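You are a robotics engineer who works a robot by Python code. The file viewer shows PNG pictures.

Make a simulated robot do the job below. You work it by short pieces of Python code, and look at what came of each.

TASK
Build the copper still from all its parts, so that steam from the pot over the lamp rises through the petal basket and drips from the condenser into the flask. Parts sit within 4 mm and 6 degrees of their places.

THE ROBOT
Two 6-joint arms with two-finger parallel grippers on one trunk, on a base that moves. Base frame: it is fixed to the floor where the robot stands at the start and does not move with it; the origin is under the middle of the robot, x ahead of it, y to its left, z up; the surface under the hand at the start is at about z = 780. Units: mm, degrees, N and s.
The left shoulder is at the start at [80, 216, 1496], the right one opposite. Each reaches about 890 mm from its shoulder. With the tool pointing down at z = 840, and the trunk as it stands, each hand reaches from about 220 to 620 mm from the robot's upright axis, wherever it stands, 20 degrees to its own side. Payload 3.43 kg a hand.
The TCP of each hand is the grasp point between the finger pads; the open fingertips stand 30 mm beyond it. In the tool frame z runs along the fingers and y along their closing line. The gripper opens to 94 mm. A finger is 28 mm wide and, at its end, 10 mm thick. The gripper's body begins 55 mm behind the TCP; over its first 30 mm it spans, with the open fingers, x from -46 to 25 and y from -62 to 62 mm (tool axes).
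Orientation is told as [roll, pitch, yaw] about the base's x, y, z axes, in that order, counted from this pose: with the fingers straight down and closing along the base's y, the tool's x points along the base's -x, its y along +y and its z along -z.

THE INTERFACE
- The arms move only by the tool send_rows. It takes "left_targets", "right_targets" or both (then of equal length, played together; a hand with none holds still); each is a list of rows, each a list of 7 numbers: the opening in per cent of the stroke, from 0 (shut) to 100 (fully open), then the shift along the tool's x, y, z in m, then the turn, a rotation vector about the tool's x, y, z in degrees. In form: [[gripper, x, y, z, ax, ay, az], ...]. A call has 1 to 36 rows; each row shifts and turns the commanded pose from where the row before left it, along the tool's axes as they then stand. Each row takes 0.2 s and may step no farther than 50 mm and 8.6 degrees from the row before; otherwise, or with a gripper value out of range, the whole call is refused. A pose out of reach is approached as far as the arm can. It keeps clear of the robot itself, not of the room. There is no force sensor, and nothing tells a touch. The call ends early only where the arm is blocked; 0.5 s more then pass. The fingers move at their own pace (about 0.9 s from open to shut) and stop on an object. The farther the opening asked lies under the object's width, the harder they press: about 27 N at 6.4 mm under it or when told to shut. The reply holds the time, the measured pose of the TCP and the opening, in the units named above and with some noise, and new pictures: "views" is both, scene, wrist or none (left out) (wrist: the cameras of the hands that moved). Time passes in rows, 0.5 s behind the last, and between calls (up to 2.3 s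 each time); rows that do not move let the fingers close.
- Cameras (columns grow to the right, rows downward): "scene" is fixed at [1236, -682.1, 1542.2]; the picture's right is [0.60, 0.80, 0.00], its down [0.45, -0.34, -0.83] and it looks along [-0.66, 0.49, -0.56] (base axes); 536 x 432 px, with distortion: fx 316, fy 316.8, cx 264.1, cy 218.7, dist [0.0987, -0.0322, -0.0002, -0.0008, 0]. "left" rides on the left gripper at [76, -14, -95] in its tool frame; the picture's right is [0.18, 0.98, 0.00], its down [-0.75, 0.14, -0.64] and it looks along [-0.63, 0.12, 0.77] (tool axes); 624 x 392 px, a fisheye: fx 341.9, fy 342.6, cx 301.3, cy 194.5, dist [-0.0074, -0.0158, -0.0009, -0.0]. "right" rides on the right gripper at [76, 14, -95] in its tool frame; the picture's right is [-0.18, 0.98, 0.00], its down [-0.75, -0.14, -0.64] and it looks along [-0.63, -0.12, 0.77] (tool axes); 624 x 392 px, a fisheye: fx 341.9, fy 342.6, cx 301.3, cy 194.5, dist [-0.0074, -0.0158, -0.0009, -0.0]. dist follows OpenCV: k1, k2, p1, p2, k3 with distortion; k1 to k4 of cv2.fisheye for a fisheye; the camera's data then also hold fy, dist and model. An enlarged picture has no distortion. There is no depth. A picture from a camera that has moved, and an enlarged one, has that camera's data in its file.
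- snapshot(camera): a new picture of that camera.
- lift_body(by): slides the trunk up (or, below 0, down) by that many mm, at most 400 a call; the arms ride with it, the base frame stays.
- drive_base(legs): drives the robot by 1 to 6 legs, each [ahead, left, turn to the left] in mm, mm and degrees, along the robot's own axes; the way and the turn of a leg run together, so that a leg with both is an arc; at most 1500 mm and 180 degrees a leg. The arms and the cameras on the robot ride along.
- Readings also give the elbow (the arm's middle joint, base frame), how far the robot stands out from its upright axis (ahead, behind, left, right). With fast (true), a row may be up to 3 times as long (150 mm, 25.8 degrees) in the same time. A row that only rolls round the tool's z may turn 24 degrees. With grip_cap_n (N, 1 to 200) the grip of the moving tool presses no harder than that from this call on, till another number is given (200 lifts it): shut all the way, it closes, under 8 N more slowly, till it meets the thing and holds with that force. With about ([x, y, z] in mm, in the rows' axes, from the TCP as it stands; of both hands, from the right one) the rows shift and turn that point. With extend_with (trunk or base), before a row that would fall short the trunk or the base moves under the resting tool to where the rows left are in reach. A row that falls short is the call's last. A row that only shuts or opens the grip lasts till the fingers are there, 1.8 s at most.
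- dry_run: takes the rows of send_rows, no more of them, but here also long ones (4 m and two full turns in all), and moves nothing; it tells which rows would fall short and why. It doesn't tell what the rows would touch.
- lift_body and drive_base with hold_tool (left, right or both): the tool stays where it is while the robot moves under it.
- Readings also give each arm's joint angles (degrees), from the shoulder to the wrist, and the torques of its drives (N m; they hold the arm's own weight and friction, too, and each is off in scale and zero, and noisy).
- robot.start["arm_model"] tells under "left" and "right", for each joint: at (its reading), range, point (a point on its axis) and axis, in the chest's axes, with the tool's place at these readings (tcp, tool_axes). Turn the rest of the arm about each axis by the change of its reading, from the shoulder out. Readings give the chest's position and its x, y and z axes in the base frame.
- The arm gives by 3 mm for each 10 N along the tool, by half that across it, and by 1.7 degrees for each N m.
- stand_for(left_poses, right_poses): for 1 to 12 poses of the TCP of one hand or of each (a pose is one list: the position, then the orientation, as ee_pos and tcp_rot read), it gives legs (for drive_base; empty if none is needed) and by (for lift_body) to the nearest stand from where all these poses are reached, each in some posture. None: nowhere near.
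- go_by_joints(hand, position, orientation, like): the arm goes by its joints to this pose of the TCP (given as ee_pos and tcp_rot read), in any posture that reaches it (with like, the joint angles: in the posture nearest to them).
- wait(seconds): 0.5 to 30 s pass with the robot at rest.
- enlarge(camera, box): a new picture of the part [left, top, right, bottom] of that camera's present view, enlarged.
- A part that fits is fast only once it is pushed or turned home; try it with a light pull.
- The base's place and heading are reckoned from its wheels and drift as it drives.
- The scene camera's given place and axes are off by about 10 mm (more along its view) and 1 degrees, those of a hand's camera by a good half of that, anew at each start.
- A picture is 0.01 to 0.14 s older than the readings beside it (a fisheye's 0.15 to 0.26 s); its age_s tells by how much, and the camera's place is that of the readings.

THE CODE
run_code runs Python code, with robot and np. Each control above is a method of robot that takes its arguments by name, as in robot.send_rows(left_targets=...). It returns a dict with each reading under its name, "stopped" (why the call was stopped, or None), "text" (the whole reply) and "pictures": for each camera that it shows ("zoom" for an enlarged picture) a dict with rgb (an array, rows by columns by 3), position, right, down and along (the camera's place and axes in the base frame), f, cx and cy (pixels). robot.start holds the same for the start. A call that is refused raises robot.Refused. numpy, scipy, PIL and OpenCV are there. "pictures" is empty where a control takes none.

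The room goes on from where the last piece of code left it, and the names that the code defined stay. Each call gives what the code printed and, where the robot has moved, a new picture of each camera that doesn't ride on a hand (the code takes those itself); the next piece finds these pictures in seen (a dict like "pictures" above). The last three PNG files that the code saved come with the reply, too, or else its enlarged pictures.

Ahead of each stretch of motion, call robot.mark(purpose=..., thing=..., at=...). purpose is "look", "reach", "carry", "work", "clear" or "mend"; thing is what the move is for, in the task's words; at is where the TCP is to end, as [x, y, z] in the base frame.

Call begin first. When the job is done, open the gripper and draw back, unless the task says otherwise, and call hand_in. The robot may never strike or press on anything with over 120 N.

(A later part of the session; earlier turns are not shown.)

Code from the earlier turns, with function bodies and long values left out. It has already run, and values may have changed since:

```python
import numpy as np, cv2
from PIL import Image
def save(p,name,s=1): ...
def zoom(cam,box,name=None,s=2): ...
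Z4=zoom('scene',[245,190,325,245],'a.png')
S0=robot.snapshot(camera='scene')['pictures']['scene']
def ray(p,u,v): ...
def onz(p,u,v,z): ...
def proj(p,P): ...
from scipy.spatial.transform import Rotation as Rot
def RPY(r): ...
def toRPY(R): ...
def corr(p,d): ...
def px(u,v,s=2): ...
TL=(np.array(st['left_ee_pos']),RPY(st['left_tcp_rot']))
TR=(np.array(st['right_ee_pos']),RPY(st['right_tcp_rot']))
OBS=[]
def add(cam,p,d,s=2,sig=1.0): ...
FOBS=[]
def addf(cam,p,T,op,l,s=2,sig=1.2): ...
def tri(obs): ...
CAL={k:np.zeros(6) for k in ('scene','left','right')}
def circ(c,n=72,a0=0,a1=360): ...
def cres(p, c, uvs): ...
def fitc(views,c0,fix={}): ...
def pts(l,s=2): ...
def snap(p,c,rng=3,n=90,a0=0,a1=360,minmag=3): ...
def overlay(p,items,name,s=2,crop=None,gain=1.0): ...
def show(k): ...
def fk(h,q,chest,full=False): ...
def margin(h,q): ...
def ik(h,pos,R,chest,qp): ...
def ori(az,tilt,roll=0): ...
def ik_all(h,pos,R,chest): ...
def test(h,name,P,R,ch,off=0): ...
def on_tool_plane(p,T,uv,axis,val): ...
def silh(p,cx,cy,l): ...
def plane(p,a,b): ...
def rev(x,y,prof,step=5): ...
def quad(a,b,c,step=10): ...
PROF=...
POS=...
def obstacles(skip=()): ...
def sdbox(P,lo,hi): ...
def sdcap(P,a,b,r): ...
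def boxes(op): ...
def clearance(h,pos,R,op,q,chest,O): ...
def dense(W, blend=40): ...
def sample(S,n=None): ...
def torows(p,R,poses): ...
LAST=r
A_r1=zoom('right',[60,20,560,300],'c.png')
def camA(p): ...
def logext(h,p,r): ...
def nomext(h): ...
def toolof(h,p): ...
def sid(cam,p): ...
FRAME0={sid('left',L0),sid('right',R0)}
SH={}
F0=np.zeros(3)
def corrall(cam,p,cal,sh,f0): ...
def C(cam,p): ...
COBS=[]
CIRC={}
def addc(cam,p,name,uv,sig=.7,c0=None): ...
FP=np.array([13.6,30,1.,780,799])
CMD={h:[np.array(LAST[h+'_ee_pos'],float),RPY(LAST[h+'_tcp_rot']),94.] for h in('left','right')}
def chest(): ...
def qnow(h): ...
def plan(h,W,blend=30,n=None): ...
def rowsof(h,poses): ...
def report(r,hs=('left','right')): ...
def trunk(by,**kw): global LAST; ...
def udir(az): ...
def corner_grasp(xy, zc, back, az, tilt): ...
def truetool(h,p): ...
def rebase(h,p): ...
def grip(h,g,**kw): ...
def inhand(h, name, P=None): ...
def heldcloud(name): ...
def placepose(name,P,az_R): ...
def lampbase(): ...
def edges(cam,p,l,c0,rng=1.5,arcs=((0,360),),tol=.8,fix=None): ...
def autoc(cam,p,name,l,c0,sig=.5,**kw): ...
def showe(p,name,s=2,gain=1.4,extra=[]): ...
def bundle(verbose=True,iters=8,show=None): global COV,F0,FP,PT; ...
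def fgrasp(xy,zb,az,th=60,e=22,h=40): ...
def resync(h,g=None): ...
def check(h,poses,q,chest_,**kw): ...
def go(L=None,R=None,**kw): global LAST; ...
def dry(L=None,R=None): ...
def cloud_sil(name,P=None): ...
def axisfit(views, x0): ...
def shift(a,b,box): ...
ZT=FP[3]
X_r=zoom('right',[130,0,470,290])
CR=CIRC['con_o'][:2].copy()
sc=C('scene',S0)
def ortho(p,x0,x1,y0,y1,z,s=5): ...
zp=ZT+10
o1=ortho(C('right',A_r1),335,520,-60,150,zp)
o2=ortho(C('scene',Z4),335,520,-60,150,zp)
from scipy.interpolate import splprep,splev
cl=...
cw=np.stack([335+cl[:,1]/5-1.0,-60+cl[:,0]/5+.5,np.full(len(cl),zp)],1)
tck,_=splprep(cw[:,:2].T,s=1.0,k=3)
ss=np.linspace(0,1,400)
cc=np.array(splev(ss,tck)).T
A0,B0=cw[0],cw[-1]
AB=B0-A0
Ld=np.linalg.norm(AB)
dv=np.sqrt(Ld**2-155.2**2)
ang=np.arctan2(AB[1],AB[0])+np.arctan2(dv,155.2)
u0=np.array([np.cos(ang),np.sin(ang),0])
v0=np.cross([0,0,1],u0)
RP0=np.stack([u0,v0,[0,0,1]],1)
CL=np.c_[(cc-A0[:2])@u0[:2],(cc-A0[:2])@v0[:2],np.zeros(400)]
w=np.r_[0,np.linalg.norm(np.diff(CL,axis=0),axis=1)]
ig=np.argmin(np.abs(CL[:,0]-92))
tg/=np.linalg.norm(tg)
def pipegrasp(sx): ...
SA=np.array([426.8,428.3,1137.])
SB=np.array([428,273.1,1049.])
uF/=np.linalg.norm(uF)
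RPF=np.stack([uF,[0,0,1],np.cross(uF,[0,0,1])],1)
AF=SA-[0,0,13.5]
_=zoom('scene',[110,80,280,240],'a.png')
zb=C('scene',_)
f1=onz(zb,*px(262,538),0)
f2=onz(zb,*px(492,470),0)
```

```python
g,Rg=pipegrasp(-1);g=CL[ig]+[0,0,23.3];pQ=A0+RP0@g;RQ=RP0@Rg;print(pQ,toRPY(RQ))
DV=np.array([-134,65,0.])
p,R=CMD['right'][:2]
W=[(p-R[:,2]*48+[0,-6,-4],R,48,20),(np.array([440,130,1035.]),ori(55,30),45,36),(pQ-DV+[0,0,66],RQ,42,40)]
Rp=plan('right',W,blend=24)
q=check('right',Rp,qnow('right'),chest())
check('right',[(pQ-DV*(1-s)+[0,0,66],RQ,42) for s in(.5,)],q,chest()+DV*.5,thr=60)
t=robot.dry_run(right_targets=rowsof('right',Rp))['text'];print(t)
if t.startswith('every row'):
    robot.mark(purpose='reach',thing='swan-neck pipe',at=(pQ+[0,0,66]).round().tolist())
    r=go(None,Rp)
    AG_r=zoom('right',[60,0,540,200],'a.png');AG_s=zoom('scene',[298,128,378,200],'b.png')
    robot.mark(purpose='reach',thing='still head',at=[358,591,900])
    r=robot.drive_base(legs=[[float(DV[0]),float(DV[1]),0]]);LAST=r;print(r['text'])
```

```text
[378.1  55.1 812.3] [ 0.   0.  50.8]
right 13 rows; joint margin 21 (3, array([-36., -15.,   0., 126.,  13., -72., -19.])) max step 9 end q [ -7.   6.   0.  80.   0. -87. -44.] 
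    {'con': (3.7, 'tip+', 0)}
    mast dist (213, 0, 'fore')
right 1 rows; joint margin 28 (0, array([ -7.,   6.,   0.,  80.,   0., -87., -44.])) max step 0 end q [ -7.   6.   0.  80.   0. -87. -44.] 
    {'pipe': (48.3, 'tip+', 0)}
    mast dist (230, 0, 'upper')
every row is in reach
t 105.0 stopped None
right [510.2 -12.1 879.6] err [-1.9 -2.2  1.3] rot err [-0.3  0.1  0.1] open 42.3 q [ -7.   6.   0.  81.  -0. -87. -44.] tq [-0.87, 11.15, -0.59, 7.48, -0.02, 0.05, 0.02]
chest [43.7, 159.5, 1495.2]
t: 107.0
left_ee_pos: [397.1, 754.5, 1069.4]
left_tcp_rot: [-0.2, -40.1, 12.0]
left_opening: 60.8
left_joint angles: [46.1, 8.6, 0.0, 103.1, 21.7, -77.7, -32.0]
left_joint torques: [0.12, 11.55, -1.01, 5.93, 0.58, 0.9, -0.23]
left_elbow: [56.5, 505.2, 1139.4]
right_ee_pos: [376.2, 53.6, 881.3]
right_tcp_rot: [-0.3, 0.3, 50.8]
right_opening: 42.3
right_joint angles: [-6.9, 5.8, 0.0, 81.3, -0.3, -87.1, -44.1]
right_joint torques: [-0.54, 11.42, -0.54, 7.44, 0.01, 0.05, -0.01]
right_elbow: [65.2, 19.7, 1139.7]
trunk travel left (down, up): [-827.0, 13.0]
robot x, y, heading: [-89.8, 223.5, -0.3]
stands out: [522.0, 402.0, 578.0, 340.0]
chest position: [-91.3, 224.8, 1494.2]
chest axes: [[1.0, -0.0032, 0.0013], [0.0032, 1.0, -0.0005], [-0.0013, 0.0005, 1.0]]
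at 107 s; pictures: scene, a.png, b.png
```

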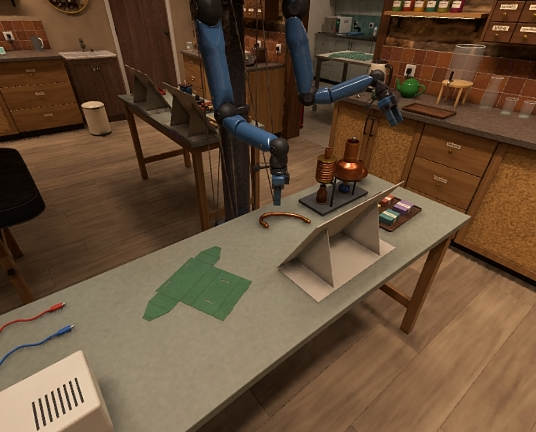

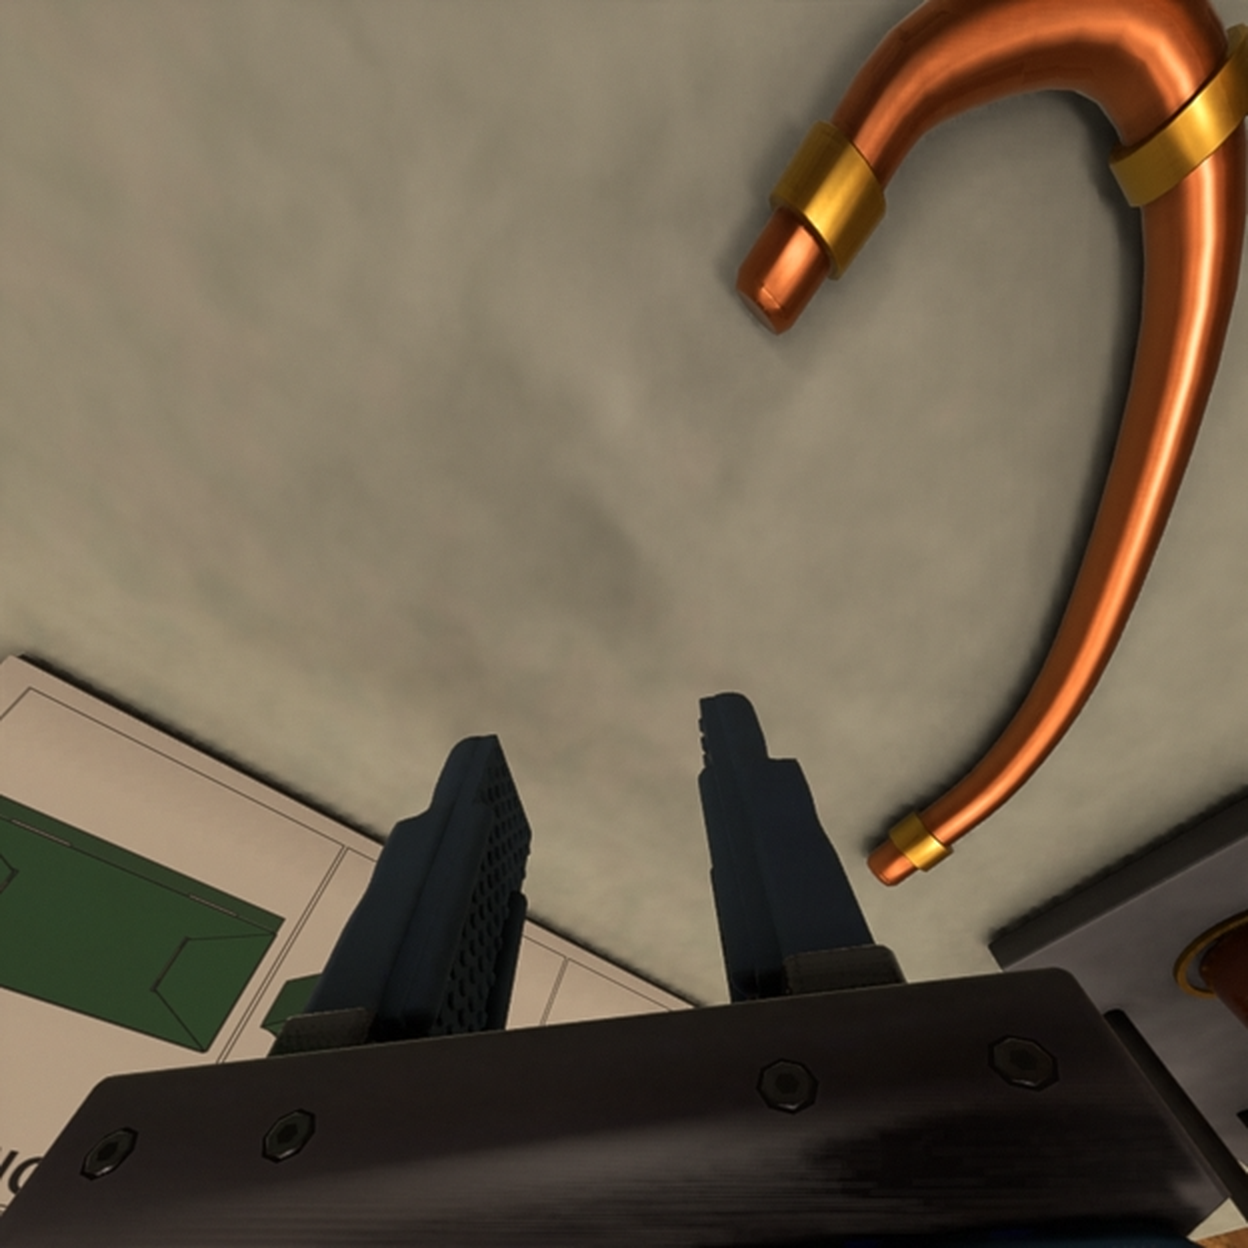

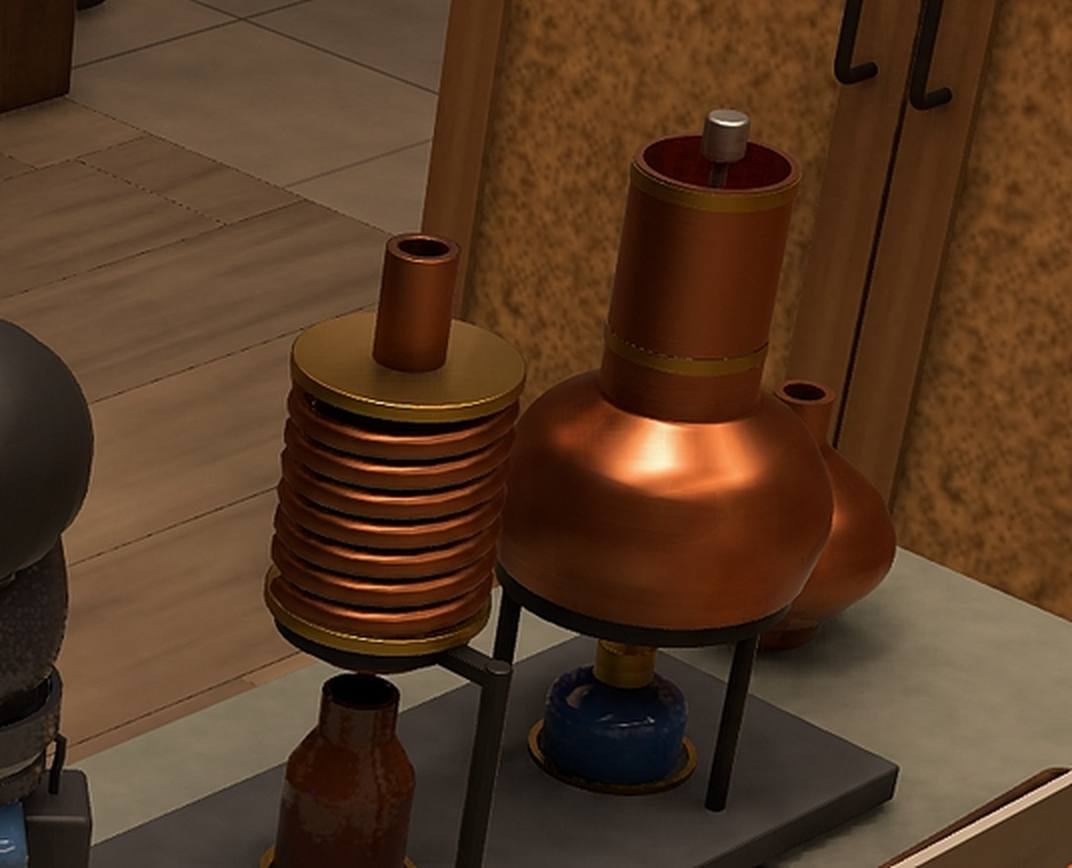

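```python
# bake the first drive's drift into the old pictures; F0 now stands for the second drive
Rz=Rot.from_euler('z',F0[2],degrees=True).as_matrix();done=set();oldSH={}
for o in OBS+COBS+FOBS:
    cam,p=o[0],o[1]
    if cam!='scene' and id(p) not in done and sid(cam,p) in FRAME0:
        k=sid(cam,p);done.add(id(p));p['position']=Rz@np.array(p['position'])+[F0[0],F0[1],0]
        for n_ in('right','down','along'):p[n_]=Rz@np.array(p[n_])
        if k in SH:SH[sid(cam,p)]=SH[k]
TLb=(Rz@TL[0]+[F0[0],F0[1],0],Rz@TL[1]);TRb=(Rz@TR[0]+[F0[0],F0[1],0],Rz@TR[1])
FOBS[:]=[(o[0],o[1],TLb if o[2] is TL else TRb if o[2] is TR else o[2])+o[3:] for o in FOBS]
FRAME0=set();F0=np.zeros(3)
_zoom=zoom
def zoom(cam,box,name=None,s=2):
    p=_zoom(cam,box,name,s)
    if cam!='scene':FRAME0.add(sid(cam,p))
    return p
def truetool(h,p):
    k=sid(h,p);P,R=toolof(h,corr(p,SH[k]) if k in SH else p)
    if k in FRAME0:
        Rz=Rot.from_euler('z',F0[2],degrees=True).as_matrix();P=Rz@P+[F0[0],F0[1],0];R=Rz@R
    return P,R
resync('left',60);resync('right',42)
print('head neck',silh(C('right',X_r),*POS['head'][:2],[(1010,120),(1000,70),(990,58),(1115,80),(1110,20)]))
pH,RH=corner_grasp(POS['head'],868,5,22,42);preH=pH-RH[:,2]*42+[0,0,6]
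Lp=plan('left',[(np.array([335,610,985.]),ori(20,42),48,38),(preH,RH,46,24)],blend=24)
q=check('left',Lp,qnow('left'),chest(),thr=50);check('left',[(pH,RH,44)],q,chest())
t=robot.dry_run(left_targets=rowsof('left',Lp+[(pH,RH,44)]))['text'];print(t)
if t.startswith('every row'):
    r=go(Lp)
    AH_l=zoom('left',[100,0,500,200],'a.png');AH_r=zoom('right',[100,0,520,260],'b.png');AH_s=zoom('scene',[325,125,385,185],'c.png')
```

```text
head neck [(11.8, 883.7), (12.4, 870.3), (14.2, 866.3), (12.1, 885.3), (12.9, 870.8)]
left 9 rows; joint margin 34 (4, array([ 33., -14.,   0., 113.,  11., -59., -16.])) max step 5 end q [ 22. -20.   0. 107.   0. -45.  -0.] 
    {'head': (32.6, 'tip-', 8)}
    mast dist (181, 6, 'upper')
left 1 rows; joint margin 51 (0, array([ 22., -14.,   0.,  96.,   0., -40.,  -0.])) max step 11 end q [ 22. -14.   0.  96.   0. -40.  -0.] 
    {'head': (7.8, 'tip-', 0)}
    mast dist (199, 0, 'fore')
every row is in reach
t 109.6 stopped None
left [330.6 576.3 937.1] err [ 2.6 -2.   0.4] rot err [ 0.3  0.1 -0. ] open 46.9 q [ 22. -20.   0. 107.  -1. -45.   0.] tq [-0.61, 2.17, -0.08, 6.65, 0.03, 0.88, -0.23]
chest [-89.7, 224.2, 1496.3]
at 110 s; pictures: scene, a.png, b.png, c.png
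```

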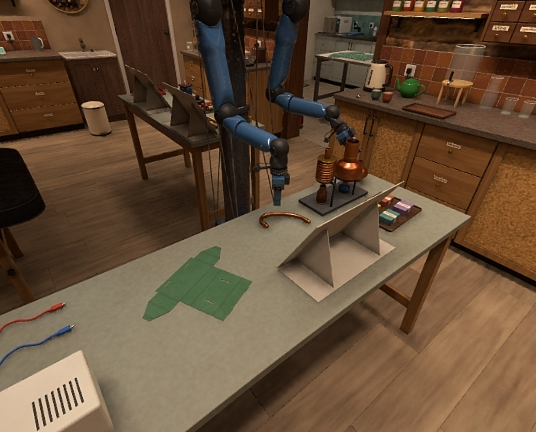

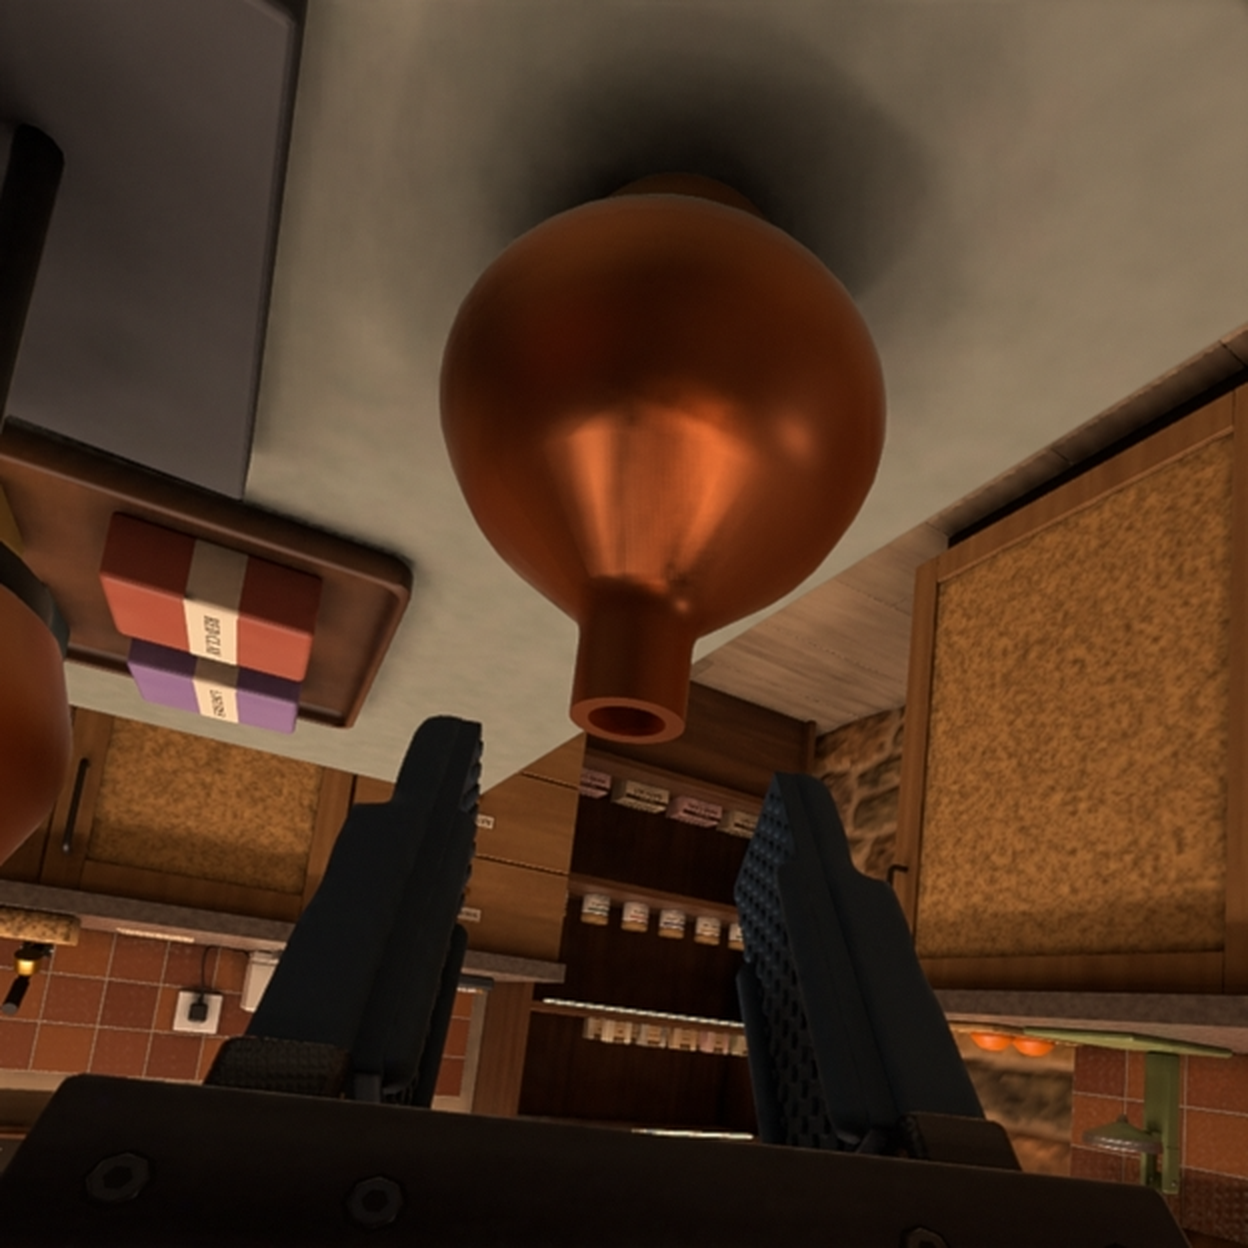

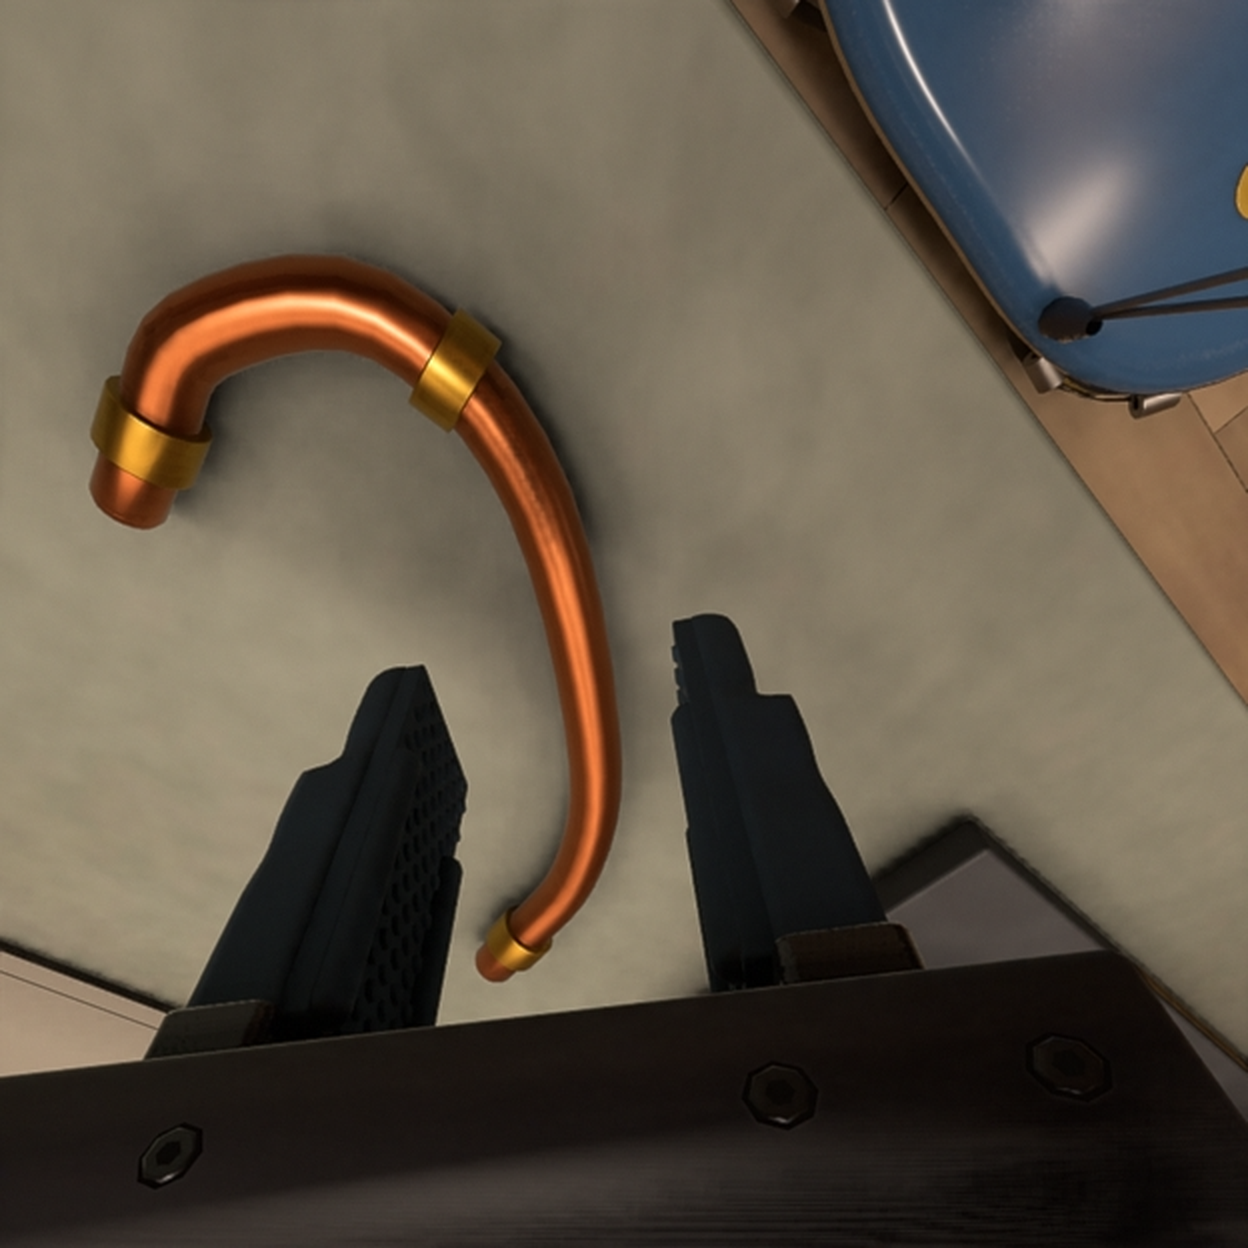

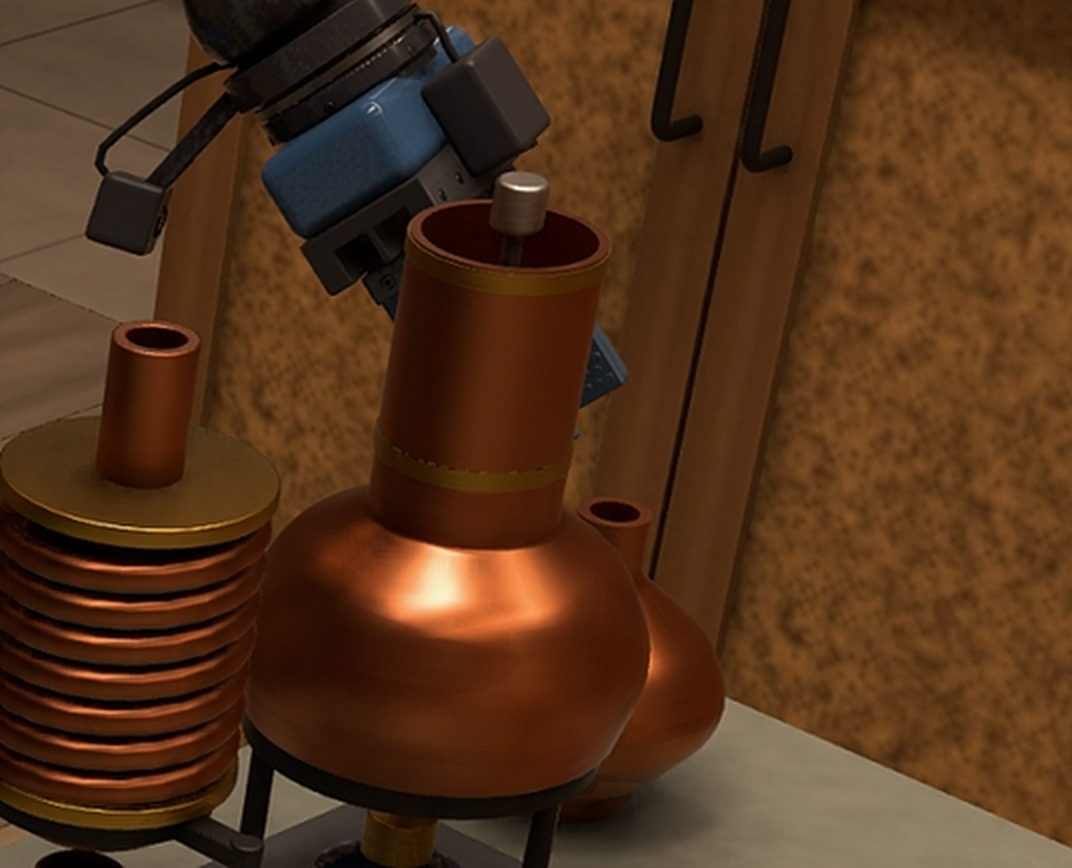

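```python
add('left',AH_l,dict(p3=(242,498),p4=(295,20)),sig=1.3);add('right',AH_r,dict(p1=(986,848)),sig=1.2)
autoc('left',AH_l,'head_o',[(570,714),(628,696),(685,724),(630,744)],CIRC['head_o'],sig=.7,rng=1.2)
autoc('left',AH_l,'head_i',[(587,714),(628,706),(668,723),(628,736)],CIRC['head_i'],sig=.7,rng=1.2)
bundle(False,show=['head_o','tri_o','con_o','p2i']);print(SH[sid('left',AH_l)],SH[sid('right',AH_r)])
T=truetool('left',AH_l);print(T[0],T[0]-CMD['left'][0],np.degrees(Rot.from_matrix(T[1]@CMD['left'][1].T).as_rotvec()))
ho=CIRC['head_o'];POS['head']=[ho[0],ho[1],FP[3]];pa=C('left',AH_l)
print('neck',silh(pa,*ho[:2],[(571,700),(579,625),(570,612),(688,700),(695,642),(441,390),(886,405)]))
print('spigot',fitc([(pa,pts([(612,194),(640,179),(680,173),(720,183),(760,212)]))],[*ho[:2],780,24],{0:ho[0],1:ho[1],3:24}))
CMD['left'][0]=T[0].copy();CMD['left'][1]=T[1].copy()
pH,RH=corner_grasp(ho,ho[2]-19.5,5,22,42)
Lp=plan('left',[(pH,RH,42,13)],blend=20);check('left',Lp,qnow('left'),chest())
robot.mark(purpose='reach',thing='still head',at=pH.round().tolist())
r=go(Lp)
AI_l0=zoom('left',[130,0,470,200]);overlay(C('left',AI_l0),[CIRC['head_o'],[*ho[:2],FP[3],24]],'a.png',gain=1.3)
r=grip('left',0)
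AI_l=zoom('left',[130,0,470,200],'b.png')
```

```text
left head_o [373.6 597.6 887.7  12.9] 59
left head_i [373.5 597.5 887.7   8.6] 60
{'scene': array([-0.28,  1.06,  0.04,  1.32, -2.4 , -6.95]), 'left': array([-0.97,  0.  ,  0.2 ,  1.8 , -3.76, -2.84]), 'right': array([-0.41,  0.33,  0.05,  4.09,  0.18,  6.95])} FP [ 13.72  29.89   0.94 779.52 798.5 ] F0 [-1.5  -0.31  0.03]
big [('sh', 2.7)]
con_o [428.  273.1 914.3  35. ] [0.4 0.4 0.5 0.1]
head_o [367.7 594.6 887.8  12.5] [0.6 0.7 0.6 0.1]
p2i [426.8 428.3 972.9  26.1] [0.5 0.5 0.5 0.1]
tri_o [425.9 427.9 884.6  55.9] [0.4 0.4 0.5 0.1]
[ 0.1 -0.  -0.  -0.4 -1.5  0. ] [-0.   0.1  0.   0.6  0.5 -0.3]
[329.  577.4 936.5] [ 1.  -0.9 -0.2] [ 0.2  0.2 -0. ]
neck [(12.4, 885.0), (12.8, 867.8), (15.1, 865.3), (12.8, 881.6), (12.9, 868.2), (48.4, 827.5), (48.8, 816.4)]
spigot (array([367.7, 594.6, 779.7,  24. ]), 0.15668938402591648)
left 5 rows; joint margin 42 (0, array([ 22., -19.,   0., 105.,  -0., -44.,  -0.])) max step 3 end q [ 22. -14.   0.  96.   0. -39.  -1.] 
    {'head': (7.1, 'tip-', 4)}
    mast dist (185, 0, 'fore')
t 111.2 stopped None
left [356.  589.  899.3] err [ 2.1 -0.  -0.5] rot err [ 0.1 -0.3 -0.1] open 42.7 q [ 23. -14.   0.  96.   1. -39.  -1.] tq [-0.78, 3.59, -0.32, 6.53, 0.09, 0.94, -0.23]
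chest [-89.8, 224.1, 1496.3]
t 112.2 stopped None
left [355.7 589.3 899. ] err [ 1.8  0.3 -0.8] rot err [ 0.1 -0.4 -0.1] open 25.3 q [ 23. -14.   0.  96.   1. -39.  -1.] tq [-0.13, 3.21, 0.16, 5.33, 0.13, 0.92, -0.21]
chest [-89.8, 224.0, 1496.3]
at 112 s; pictures: scene, a.png, b.png
```

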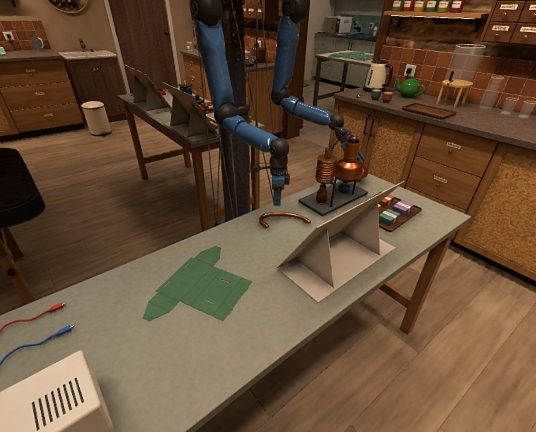

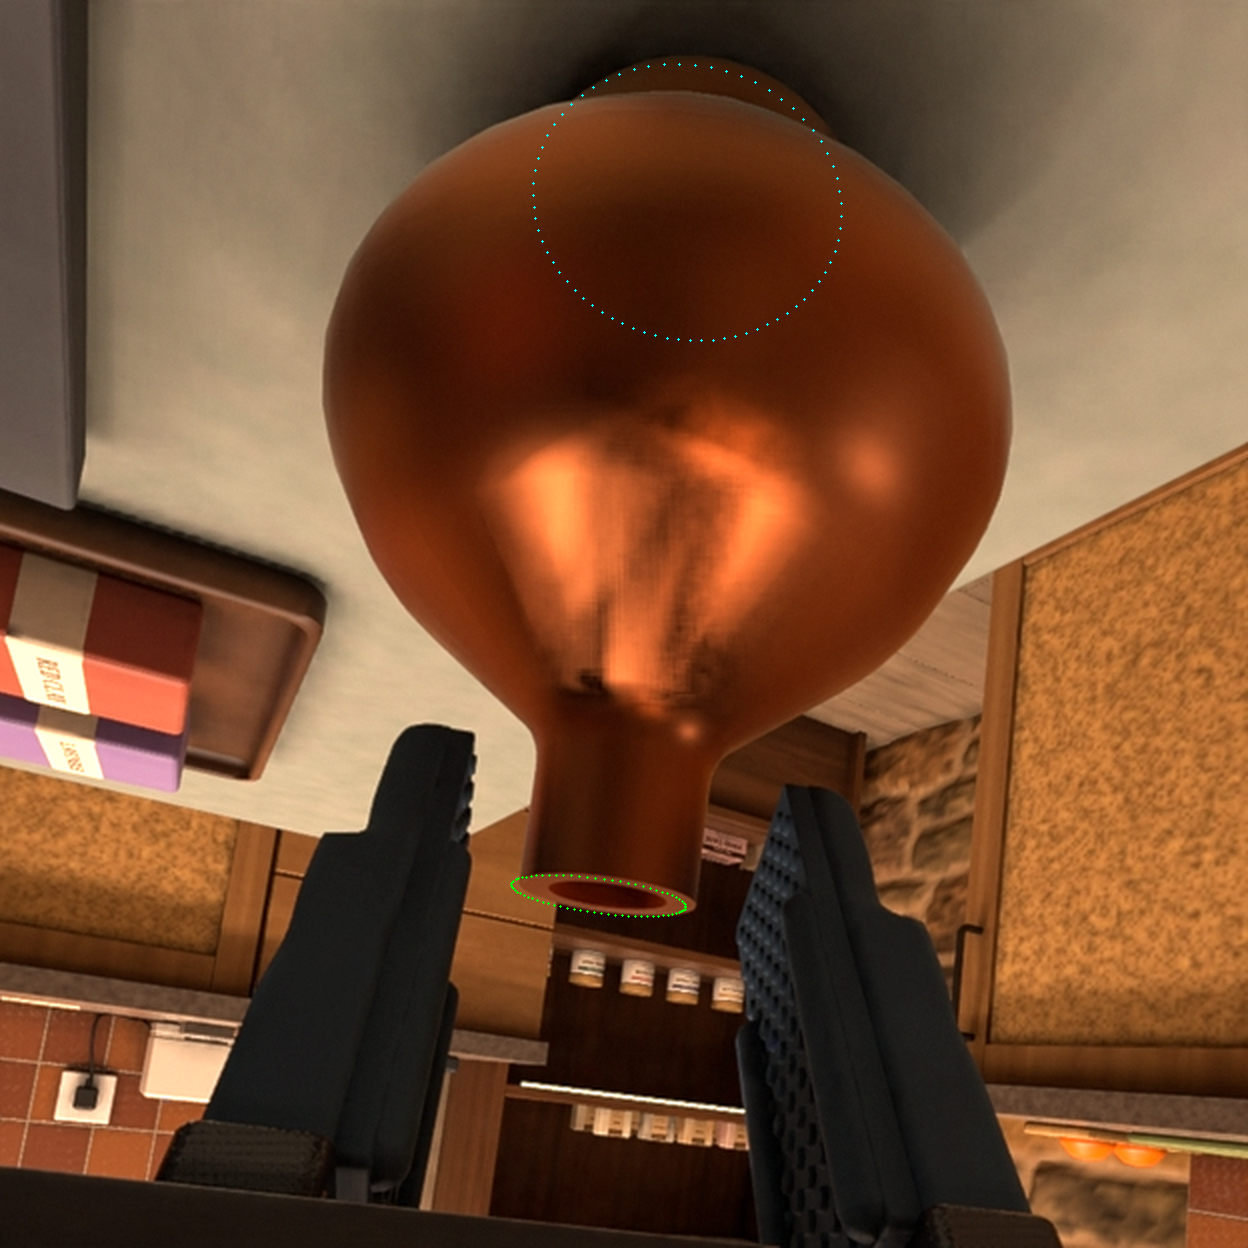

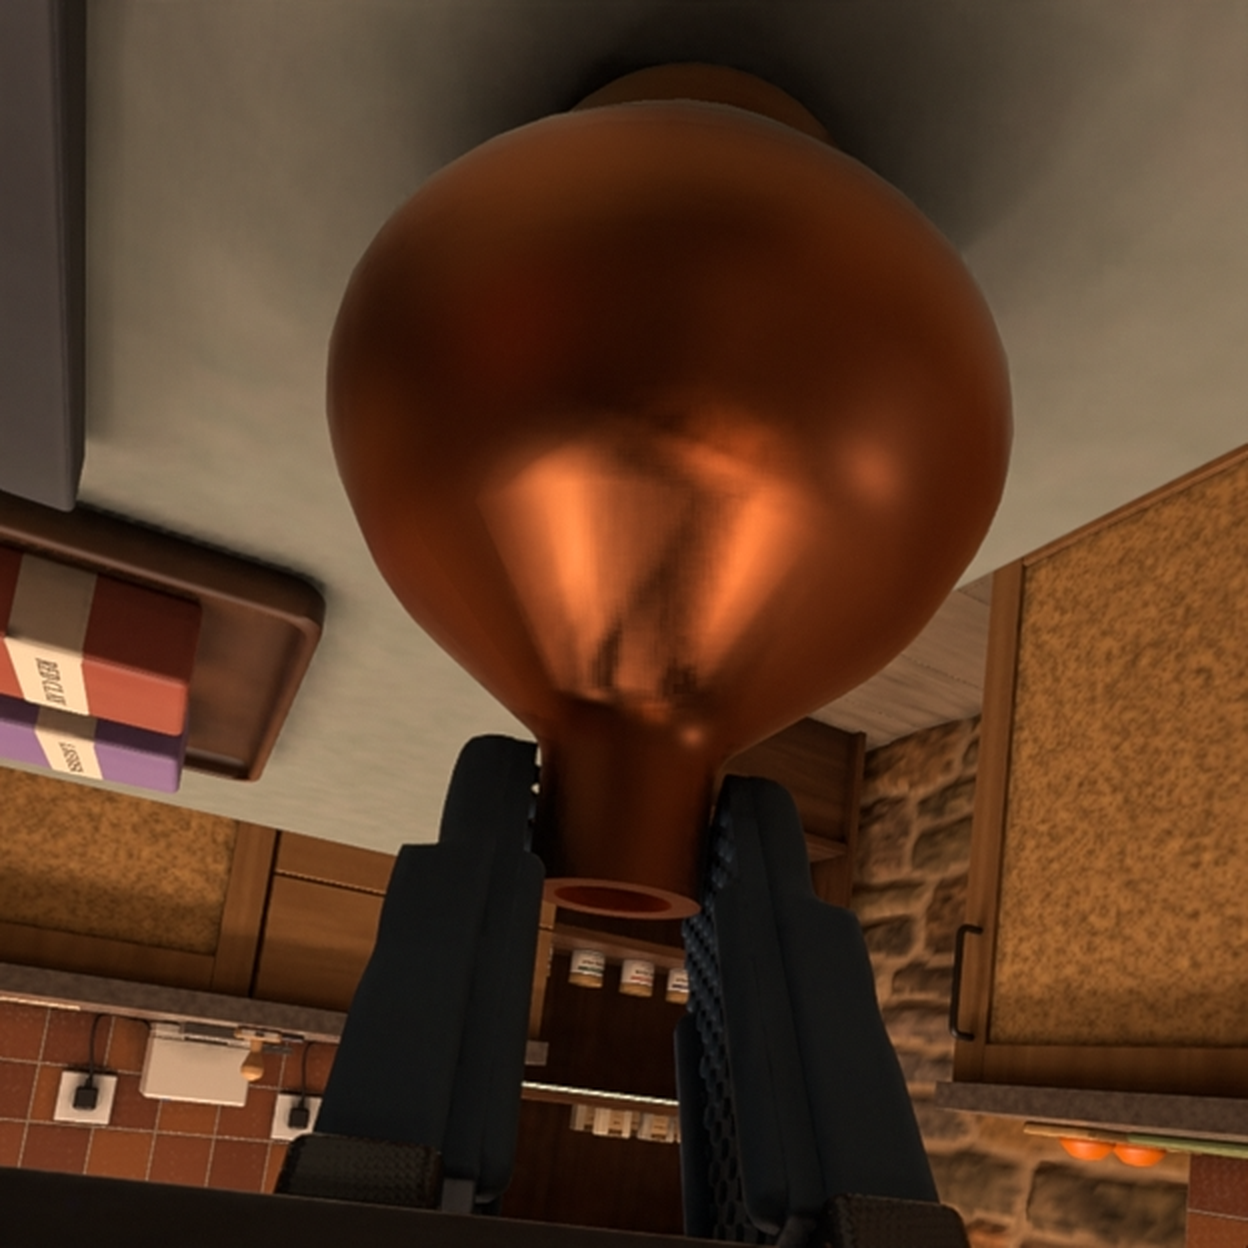

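```python
import inspect
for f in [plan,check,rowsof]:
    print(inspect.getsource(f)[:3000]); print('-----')
p=zoom('scene',[200,90,420,270],'s.png')
r=robot.snapshot(camera='left'); Image.fromarray(r['pictures']['left']['rgb']).resize((1248,784),Image.LANCZOS).save('l.png')
print(r['text'])
print(PROF['head'])
```

```text
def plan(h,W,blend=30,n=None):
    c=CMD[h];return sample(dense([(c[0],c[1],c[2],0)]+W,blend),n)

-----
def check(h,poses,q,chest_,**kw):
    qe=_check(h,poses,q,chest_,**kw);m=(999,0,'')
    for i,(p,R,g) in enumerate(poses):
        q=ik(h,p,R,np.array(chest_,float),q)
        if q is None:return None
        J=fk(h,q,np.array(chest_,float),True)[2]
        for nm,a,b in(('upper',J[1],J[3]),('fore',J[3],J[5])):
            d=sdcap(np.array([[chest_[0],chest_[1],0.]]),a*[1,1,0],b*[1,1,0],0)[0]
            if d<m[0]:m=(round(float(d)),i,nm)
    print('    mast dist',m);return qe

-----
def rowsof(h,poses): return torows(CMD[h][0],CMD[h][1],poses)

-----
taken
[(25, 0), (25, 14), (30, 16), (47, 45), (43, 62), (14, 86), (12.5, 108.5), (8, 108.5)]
at 112 s; pictures: s.png, l.png
```

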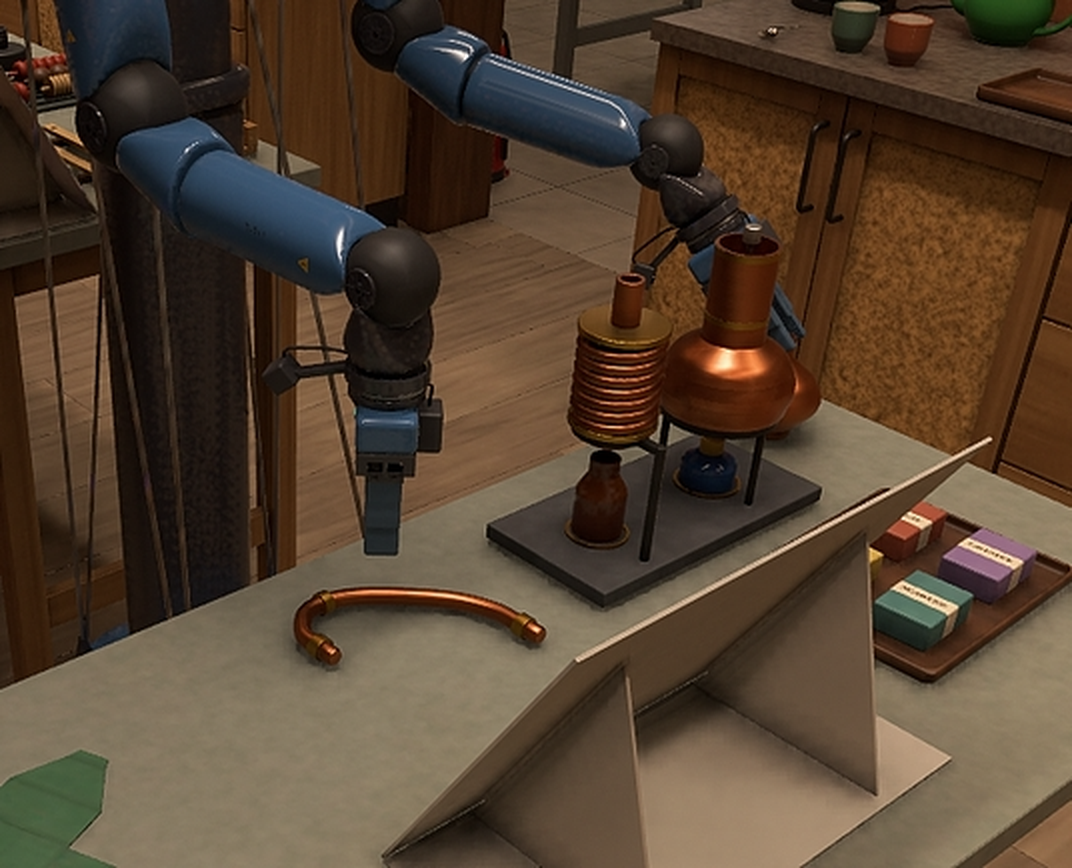

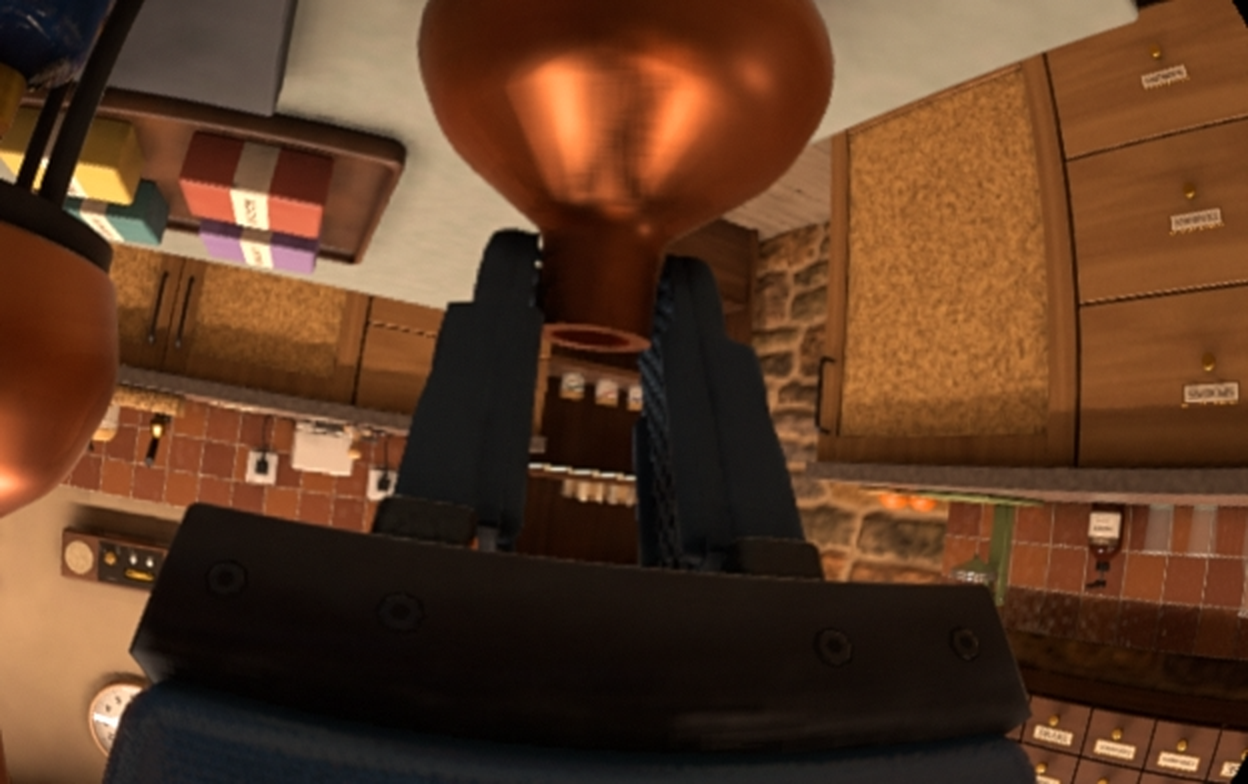

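```python
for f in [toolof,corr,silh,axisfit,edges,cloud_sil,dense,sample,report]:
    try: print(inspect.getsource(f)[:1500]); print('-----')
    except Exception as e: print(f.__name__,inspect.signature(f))
Ps=[];Rs=[]
for i in range(6):
    r=robot.snapshot(camera='left');p=r['pictures']['left'];FRAME0.add(sid('left',p));P,R=truetool('left',p);Ps.append(P);Rs.append(R)
print(np.array(Ps),np.mean(Ps,0),CMD['left'][0],Rot.from_matrix(Rot.from_matrix(Rs).mean().as_matrix()@CMD['left'][1].T).as_rotvec(degrees=True))
print(F0,CAL)
print({k:CIRC[k] for k in CIRC})
```

```text
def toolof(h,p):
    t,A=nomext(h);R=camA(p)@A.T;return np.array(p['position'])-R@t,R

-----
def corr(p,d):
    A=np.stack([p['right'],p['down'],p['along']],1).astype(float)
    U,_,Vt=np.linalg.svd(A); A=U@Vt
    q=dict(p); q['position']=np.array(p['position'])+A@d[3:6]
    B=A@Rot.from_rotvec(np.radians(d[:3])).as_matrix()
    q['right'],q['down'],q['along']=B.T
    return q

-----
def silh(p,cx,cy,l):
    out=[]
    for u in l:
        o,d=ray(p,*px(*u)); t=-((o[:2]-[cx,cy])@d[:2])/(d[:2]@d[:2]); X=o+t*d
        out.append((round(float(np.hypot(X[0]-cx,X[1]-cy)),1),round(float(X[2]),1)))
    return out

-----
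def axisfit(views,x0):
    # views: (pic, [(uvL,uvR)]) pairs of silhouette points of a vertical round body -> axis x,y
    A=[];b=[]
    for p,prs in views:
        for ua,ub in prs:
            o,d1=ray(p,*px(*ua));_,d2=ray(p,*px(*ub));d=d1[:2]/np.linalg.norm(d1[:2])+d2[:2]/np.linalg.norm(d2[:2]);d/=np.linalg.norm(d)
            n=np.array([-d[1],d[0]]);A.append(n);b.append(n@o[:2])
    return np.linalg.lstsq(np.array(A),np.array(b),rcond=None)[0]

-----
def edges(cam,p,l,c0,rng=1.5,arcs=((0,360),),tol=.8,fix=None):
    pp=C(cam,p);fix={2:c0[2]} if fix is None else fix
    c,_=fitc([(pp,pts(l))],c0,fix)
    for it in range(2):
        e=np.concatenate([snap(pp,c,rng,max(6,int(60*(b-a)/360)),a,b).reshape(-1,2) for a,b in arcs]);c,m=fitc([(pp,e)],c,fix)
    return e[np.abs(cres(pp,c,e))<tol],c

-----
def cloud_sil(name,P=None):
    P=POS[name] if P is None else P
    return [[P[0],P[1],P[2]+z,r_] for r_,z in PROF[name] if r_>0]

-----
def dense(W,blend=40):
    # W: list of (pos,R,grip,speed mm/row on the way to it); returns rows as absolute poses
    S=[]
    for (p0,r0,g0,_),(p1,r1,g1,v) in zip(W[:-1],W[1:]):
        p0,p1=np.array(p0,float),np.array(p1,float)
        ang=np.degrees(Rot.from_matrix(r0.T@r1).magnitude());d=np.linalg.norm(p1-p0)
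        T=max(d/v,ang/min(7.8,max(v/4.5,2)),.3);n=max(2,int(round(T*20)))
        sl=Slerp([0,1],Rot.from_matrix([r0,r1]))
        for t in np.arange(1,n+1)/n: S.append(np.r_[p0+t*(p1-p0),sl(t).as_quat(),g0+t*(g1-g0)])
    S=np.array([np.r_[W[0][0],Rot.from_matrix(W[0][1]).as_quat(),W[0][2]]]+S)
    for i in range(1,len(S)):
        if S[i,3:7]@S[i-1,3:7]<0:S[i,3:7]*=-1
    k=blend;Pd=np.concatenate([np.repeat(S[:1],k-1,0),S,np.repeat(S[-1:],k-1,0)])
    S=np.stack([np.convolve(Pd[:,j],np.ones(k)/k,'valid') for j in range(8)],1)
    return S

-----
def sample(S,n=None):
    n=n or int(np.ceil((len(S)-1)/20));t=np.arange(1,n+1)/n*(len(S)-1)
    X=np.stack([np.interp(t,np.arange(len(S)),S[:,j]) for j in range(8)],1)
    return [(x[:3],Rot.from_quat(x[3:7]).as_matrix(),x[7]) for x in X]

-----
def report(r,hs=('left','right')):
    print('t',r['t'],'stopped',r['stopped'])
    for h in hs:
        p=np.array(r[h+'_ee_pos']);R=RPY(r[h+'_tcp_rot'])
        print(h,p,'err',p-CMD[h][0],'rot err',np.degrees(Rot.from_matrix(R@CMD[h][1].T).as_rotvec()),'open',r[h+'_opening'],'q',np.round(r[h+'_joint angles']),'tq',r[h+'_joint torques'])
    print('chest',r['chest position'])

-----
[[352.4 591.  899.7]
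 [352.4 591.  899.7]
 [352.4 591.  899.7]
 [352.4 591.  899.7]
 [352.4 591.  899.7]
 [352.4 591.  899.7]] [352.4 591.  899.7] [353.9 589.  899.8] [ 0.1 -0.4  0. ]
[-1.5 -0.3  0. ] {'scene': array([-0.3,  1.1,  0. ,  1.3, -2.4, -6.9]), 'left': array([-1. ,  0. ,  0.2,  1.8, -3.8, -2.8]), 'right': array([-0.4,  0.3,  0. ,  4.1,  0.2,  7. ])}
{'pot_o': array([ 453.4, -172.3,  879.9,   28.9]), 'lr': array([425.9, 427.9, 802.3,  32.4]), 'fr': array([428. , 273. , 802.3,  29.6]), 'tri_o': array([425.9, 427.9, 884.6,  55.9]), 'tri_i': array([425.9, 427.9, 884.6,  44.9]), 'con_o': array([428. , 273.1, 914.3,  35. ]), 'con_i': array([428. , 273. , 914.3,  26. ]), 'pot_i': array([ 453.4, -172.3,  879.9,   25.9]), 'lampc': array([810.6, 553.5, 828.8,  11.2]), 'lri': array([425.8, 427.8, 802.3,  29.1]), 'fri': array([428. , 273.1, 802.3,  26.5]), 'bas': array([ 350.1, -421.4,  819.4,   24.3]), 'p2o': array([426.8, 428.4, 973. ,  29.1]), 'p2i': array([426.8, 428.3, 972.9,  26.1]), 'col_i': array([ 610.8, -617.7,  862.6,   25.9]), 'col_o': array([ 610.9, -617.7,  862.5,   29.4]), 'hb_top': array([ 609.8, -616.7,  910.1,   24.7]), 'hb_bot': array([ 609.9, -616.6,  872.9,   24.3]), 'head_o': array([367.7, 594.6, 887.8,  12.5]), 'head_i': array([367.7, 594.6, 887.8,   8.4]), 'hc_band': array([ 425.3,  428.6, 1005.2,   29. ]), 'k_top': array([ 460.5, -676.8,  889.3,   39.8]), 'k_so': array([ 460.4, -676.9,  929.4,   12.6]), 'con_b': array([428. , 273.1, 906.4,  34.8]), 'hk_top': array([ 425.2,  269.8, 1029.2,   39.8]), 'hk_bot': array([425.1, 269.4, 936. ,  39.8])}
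at 112 s; pictures: none, as the robot has not moved
```

```python
AJ_l=zoom('left',[180,0,450,200],'l.png')
pp=C('left',AJ_l)
overlay(pp,[[367.7,594.6,888.8,12.5],[367.7,594.6,888.8,8.4],[367.7,594.6,780.5+45,48.5]],'o.png',gain=1.6)
print(AJ_l['rgb'].shape,truetool('left',AJ_l)[0])
```

```text
(624, 624, 3) [352.4 591.  899.7]
at 112 s; pictures: l.png, o.png
```

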